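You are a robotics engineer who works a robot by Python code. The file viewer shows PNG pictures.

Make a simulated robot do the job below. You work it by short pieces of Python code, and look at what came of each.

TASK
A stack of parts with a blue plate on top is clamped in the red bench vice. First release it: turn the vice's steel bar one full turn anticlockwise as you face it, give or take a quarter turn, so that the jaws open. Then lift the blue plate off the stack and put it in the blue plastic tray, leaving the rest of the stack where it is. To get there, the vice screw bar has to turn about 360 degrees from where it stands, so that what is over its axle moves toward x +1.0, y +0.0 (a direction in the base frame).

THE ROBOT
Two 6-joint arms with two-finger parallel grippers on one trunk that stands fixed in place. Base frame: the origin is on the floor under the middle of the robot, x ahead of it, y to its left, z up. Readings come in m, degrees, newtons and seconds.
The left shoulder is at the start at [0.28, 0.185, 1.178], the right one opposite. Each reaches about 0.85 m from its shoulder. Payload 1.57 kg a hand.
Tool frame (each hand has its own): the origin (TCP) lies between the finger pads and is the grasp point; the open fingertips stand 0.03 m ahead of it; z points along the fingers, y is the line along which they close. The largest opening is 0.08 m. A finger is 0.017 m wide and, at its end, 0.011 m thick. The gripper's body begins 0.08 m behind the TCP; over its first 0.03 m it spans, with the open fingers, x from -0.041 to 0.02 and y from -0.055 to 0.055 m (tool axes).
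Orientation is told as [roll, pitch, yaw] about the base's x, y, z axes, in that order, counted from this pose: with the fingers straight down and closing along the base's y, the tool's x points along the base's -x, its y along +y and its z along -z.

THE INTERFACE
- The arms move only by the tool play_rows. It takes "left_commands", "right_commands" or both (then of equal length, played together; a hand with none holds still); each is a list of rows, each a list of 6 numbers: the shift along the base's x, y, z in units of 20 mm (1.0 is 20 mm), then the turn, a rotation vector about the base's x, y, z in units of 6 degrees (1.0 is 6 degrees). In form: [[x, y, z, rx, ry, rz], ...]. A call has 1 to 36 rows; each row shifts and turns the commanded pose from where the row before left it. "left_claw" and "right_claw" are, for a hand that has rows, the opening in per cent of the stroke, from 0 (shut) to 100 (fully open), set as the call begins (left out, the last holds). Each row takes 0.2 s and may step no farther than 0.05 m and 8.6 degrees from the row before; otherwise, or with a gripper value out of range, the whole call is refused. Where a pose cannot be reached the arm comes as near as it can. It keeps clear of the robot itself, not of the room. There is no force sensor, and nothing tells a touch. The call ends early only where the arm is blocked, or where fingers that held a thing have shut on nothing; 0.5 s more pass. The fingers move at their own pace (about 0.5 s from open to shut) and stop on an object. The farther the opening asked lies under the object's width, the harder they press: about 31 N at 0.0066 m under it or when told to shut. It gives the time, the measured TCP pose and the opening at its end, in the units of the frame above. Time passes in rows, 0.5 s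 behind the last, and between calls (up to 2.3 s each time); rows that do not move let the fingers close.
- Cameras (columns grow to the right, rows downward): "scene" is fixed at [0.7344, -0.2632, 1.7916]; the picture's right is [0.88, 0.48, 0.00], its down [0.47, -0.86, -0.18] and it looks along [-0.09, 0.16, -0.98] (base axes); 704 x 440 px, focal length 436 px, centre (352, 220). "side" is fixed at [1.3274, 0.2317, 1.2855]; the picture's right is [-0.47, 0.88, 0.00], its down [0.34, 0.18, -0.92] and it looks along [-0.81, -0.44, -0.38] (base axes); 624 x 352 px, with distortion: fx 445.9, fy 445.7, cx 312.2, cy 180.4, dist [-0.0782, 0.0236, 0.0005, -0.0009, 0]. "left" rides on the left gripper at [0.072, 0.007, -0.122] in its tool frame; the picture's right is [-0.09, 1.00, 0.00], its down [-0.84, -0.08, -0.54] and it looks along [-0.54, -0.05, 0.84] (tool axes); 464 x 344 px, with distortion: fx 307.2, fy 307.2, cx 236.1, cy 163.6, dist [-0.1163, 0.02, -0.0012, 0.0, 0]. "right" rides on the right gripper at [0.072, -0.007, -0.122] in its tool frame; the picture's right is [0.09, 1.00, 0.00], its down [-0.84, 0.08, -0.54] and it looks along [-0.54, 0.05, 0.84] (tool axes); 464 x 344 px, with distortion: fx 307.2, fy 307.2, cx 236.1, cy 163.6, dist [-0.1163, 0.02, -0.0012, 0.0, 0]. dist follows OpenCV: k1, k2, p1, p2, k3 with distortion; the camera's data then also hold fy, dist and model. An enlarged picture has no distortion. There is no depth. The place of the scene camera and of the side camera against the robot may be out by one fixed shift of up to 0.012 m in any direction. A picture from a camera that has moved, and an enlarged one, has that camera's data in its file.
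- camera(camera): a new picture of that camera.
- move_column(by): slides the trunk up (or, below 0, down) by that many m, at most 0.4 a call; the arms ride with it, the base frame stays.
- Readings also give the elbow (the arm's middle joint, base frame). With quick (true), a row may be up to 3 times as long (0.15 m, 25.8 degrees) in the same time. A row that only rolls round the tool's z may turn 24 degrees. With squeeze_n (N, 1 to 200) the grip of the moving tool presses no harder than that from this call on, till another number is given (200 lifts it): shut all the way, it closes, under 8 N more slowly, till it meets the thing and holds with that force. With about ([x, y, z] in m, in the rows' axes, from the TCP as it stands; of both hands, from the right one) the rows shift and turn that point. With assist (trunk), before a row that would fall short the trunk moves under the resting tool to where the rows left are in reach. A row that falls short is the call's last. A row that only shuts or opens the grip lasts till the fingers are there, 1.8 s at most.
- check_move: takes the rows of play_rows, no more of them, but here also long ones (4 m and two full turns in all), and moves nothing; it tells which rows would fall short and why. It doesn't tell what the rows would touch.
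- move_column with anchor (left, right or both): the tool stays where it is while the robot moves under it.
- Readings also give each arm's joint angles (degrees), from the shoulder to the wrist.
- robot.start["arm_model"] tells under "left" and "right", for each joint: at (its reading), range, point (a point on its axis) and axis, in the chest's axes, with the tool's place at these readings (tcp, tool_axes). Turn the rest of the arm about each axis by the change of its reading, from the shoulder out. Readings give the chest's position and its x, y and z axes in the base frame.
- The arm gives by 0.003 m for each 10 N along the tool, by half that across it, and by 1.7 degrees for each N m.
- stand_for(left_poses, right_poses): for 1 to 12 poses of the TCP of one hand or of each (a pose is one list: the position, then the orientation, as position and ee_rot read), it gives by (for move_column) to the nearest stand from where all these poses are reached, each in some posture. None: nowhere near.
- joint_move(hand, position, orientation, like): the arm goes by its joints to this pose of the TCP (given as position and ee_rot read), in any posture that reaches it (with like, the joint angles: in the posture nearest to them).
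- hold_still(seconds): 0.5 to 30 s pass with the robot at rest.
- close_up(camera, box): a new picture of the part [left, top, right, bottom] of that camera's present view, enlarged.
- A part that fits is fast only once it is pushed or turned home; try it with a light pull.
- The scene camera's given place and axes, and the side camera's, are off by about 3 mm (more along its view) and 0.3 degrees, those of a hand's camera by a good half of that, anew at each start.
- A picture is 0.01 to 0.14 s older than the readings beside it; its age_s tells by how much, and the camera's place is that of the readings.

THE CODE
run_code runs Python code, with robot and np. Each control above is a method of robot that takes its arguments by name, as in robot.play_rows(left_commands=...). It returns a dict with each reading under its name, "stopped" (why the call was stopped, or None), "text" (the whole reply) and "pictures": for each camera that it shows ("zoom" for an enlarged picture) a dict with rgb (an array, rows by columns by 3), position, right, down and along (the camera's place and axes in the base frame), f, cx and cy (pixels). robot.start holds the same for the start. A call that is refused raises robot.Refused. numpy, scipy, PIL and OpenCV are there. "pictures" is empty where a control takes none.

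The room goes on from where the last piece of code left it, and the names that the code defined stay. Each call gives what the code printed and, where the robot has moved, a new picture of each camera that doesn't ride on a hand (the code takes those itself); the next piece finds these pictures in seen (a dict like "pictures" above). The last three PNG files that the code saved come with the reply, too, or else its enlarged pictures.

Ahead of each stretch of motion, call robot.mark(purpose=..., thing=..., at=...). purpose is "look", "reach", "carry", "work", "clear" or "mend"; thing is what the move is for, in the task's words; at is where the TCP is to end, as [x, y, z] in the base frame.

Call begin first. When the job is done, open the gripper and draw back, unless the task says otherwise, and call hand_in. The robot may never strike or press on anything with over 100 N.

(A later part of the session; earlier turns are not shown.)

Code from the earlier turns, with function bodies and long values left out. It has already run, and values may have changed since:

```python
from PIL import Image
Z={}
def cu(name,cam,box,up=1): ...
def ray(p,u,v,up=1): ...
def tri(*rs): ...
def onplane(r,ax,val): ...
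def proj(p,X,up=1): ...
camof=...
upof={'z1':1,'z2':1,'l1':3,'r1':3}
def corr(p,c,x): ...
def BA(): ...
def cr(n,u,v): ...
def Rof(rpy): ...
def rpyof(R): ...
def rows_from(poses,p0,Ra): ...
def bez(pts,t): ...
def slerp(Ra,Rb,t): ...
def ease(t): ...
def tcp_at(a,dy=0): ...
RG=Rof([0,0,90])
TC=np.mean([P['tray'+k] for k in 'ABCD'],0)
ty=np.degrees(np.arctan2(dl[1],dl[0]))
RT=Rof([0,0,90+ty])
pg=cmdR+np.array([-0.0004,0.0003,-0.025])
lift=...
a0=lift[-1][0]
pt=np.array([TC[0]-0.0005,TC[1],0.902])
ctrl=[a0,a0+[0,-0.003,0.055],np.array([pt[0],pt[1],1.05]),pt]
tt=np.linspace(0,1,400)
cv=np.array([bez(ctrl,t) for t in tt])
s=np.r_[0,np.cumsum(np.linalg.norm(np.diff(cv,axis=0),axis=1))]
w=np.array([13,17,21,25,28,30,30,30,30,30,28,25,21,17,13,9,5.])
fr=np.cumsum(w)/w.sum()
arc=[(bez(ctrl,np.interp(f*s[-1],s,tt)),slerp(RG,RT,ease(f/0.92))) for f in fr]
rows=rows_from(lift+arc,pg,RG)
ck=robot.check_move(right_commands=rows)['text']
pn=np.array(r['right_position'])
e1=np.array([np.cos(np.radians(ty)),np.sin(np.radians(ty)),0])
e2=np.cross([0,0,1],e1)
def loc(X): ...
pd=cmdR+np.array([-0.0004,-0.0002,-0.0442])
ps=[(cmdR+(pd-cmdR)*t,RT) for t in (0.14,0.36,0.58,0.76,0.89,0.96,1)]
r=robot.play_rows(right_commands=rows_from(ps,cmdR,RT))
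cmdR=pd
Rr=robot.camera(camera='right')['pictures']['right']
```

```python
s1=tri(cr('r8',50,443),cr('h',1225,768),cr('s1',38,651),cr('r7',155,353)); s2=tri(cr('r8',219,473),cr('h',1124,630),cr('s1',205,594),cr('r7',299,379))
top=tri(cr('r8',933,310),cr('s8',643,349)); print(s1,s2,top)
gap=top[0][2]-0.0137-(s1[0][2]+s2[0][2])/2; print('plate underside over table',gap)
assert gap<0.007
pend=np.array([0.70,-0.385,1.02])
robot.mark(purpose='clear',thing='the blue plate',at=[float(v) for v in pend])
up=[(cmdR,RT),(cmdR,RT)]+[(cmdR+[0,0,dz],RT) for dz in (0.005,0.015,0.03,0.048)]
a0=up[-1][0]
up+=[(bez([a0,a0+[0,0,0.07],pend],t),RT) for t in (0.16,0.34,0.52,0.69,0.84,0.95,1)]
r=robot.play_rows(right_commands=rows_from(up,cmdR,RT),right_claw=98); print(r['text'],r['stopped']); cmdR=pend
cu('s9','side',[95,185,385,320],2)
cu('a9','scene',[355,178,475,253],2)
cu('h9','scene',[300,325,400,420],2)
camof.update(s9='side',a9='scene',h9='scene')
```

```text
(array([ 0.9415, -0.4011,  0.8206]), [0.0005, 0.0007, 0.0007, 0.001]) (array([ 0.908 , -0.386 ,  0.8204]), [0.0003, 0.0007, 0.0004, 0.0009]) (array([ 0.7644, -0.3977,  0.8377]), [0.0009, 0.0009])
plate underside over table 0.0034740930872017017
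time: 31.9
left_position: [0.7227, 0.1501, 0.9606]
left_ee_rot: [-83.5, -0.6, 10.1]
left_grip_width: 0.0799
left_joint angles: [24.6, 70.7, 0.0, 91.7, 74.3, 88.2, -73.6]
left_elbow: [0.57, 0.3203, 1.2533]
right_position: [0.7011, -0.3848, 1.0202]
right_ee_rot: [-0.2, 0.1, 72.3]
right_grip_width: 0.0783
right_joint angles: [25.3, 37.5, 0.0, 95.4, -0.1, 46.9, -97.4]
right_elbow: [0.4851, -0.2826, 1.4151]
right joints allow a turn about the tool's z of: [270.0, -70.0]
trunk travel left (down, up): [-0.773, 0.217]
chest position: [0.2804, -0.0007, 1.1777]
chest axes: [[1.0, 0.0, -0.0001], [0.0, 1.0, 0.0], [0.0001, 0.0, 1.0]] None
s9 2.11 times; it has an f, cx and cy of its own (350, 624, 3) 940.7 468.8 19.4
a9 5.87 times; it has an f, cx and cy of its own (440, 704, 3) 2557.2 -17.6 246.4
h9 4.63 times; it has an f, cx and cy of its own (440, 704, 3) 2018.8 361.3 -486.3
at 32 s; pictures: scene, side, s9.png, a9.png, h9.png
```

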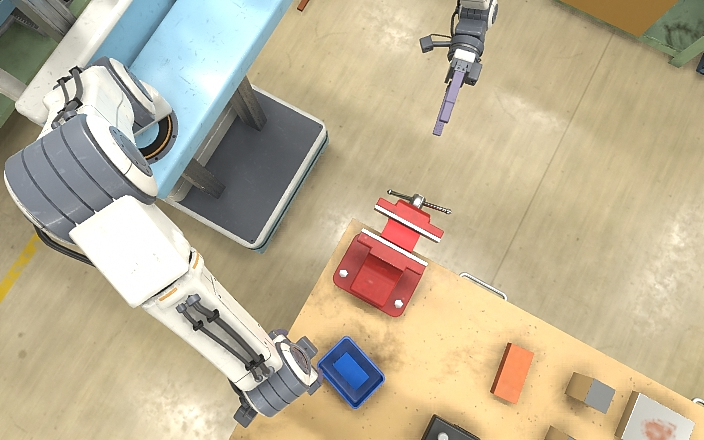

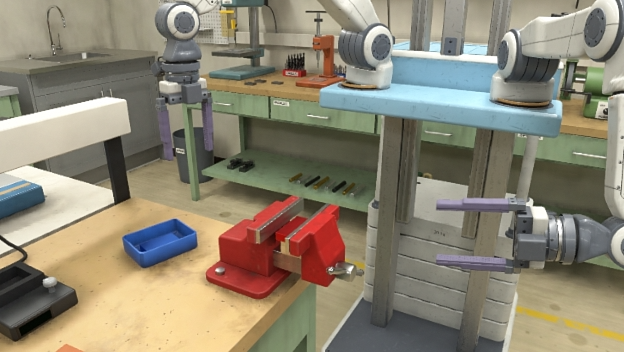

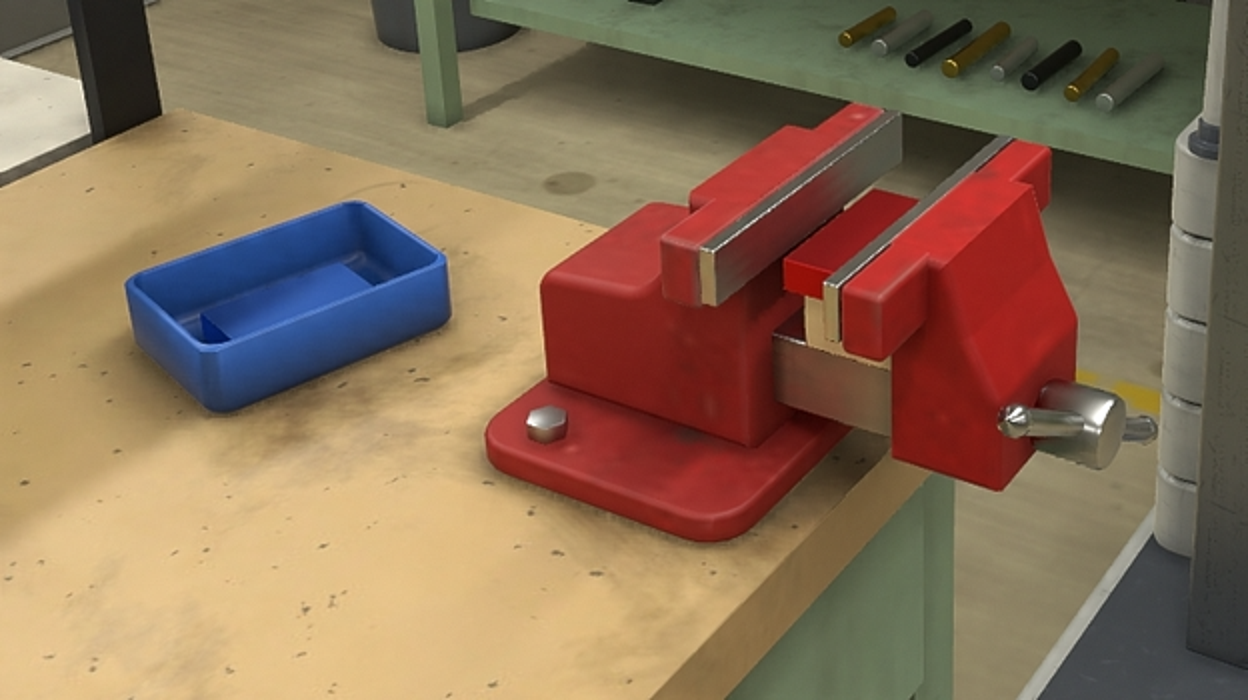

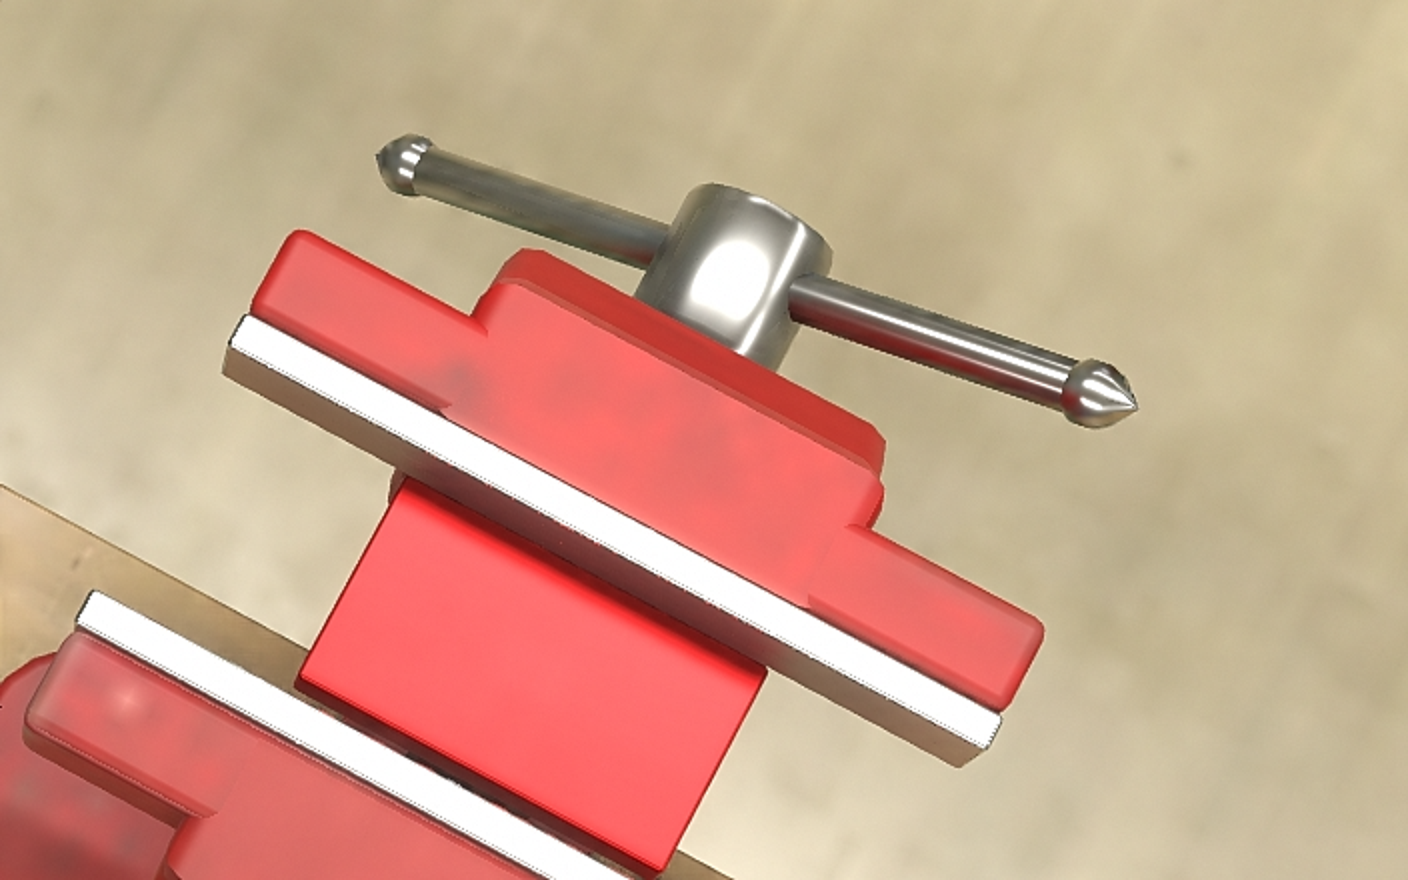

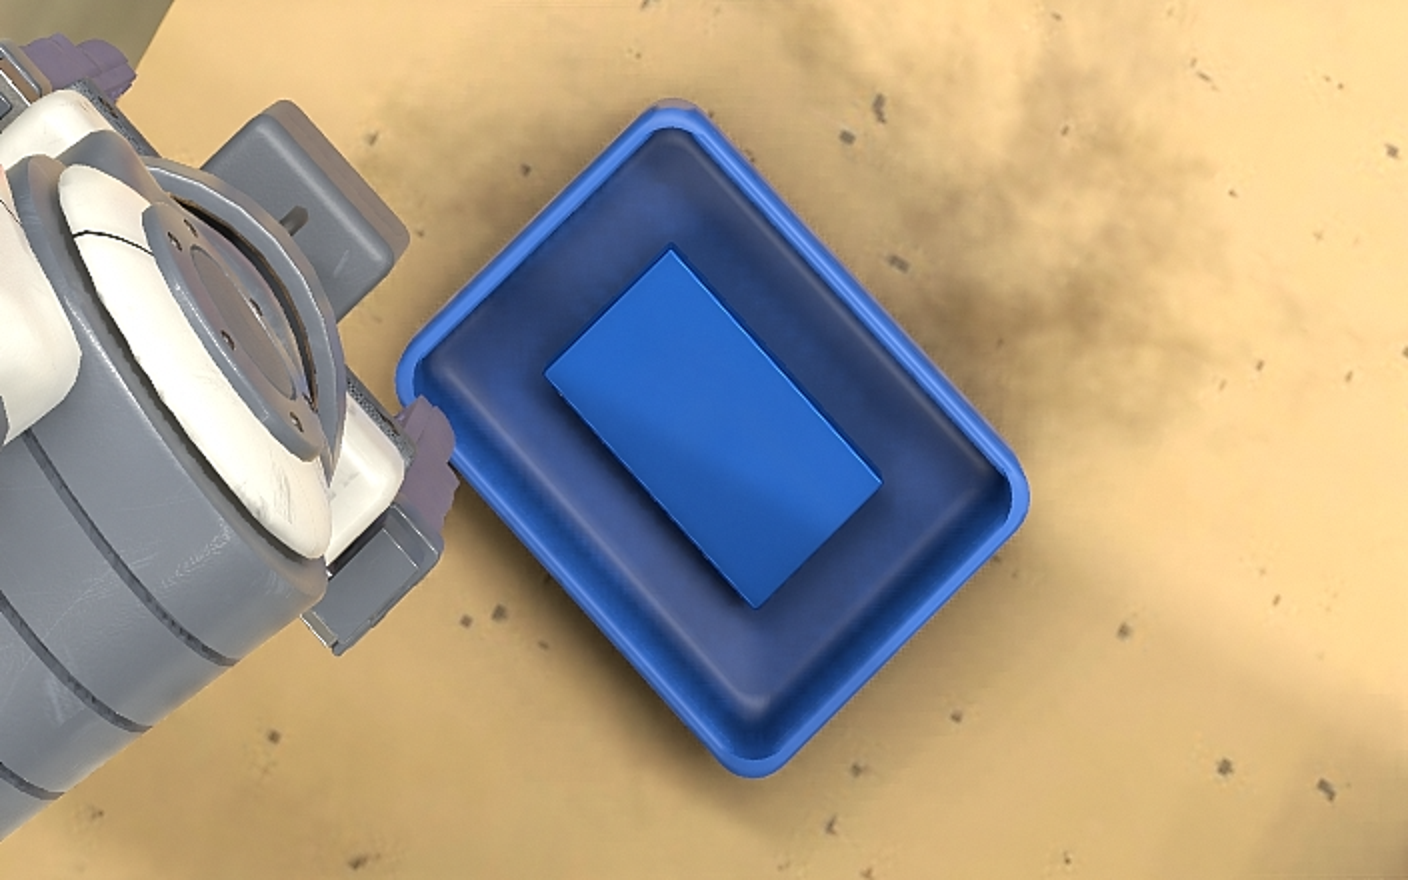

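Request:
hand_in()

```text
Handed in.
```

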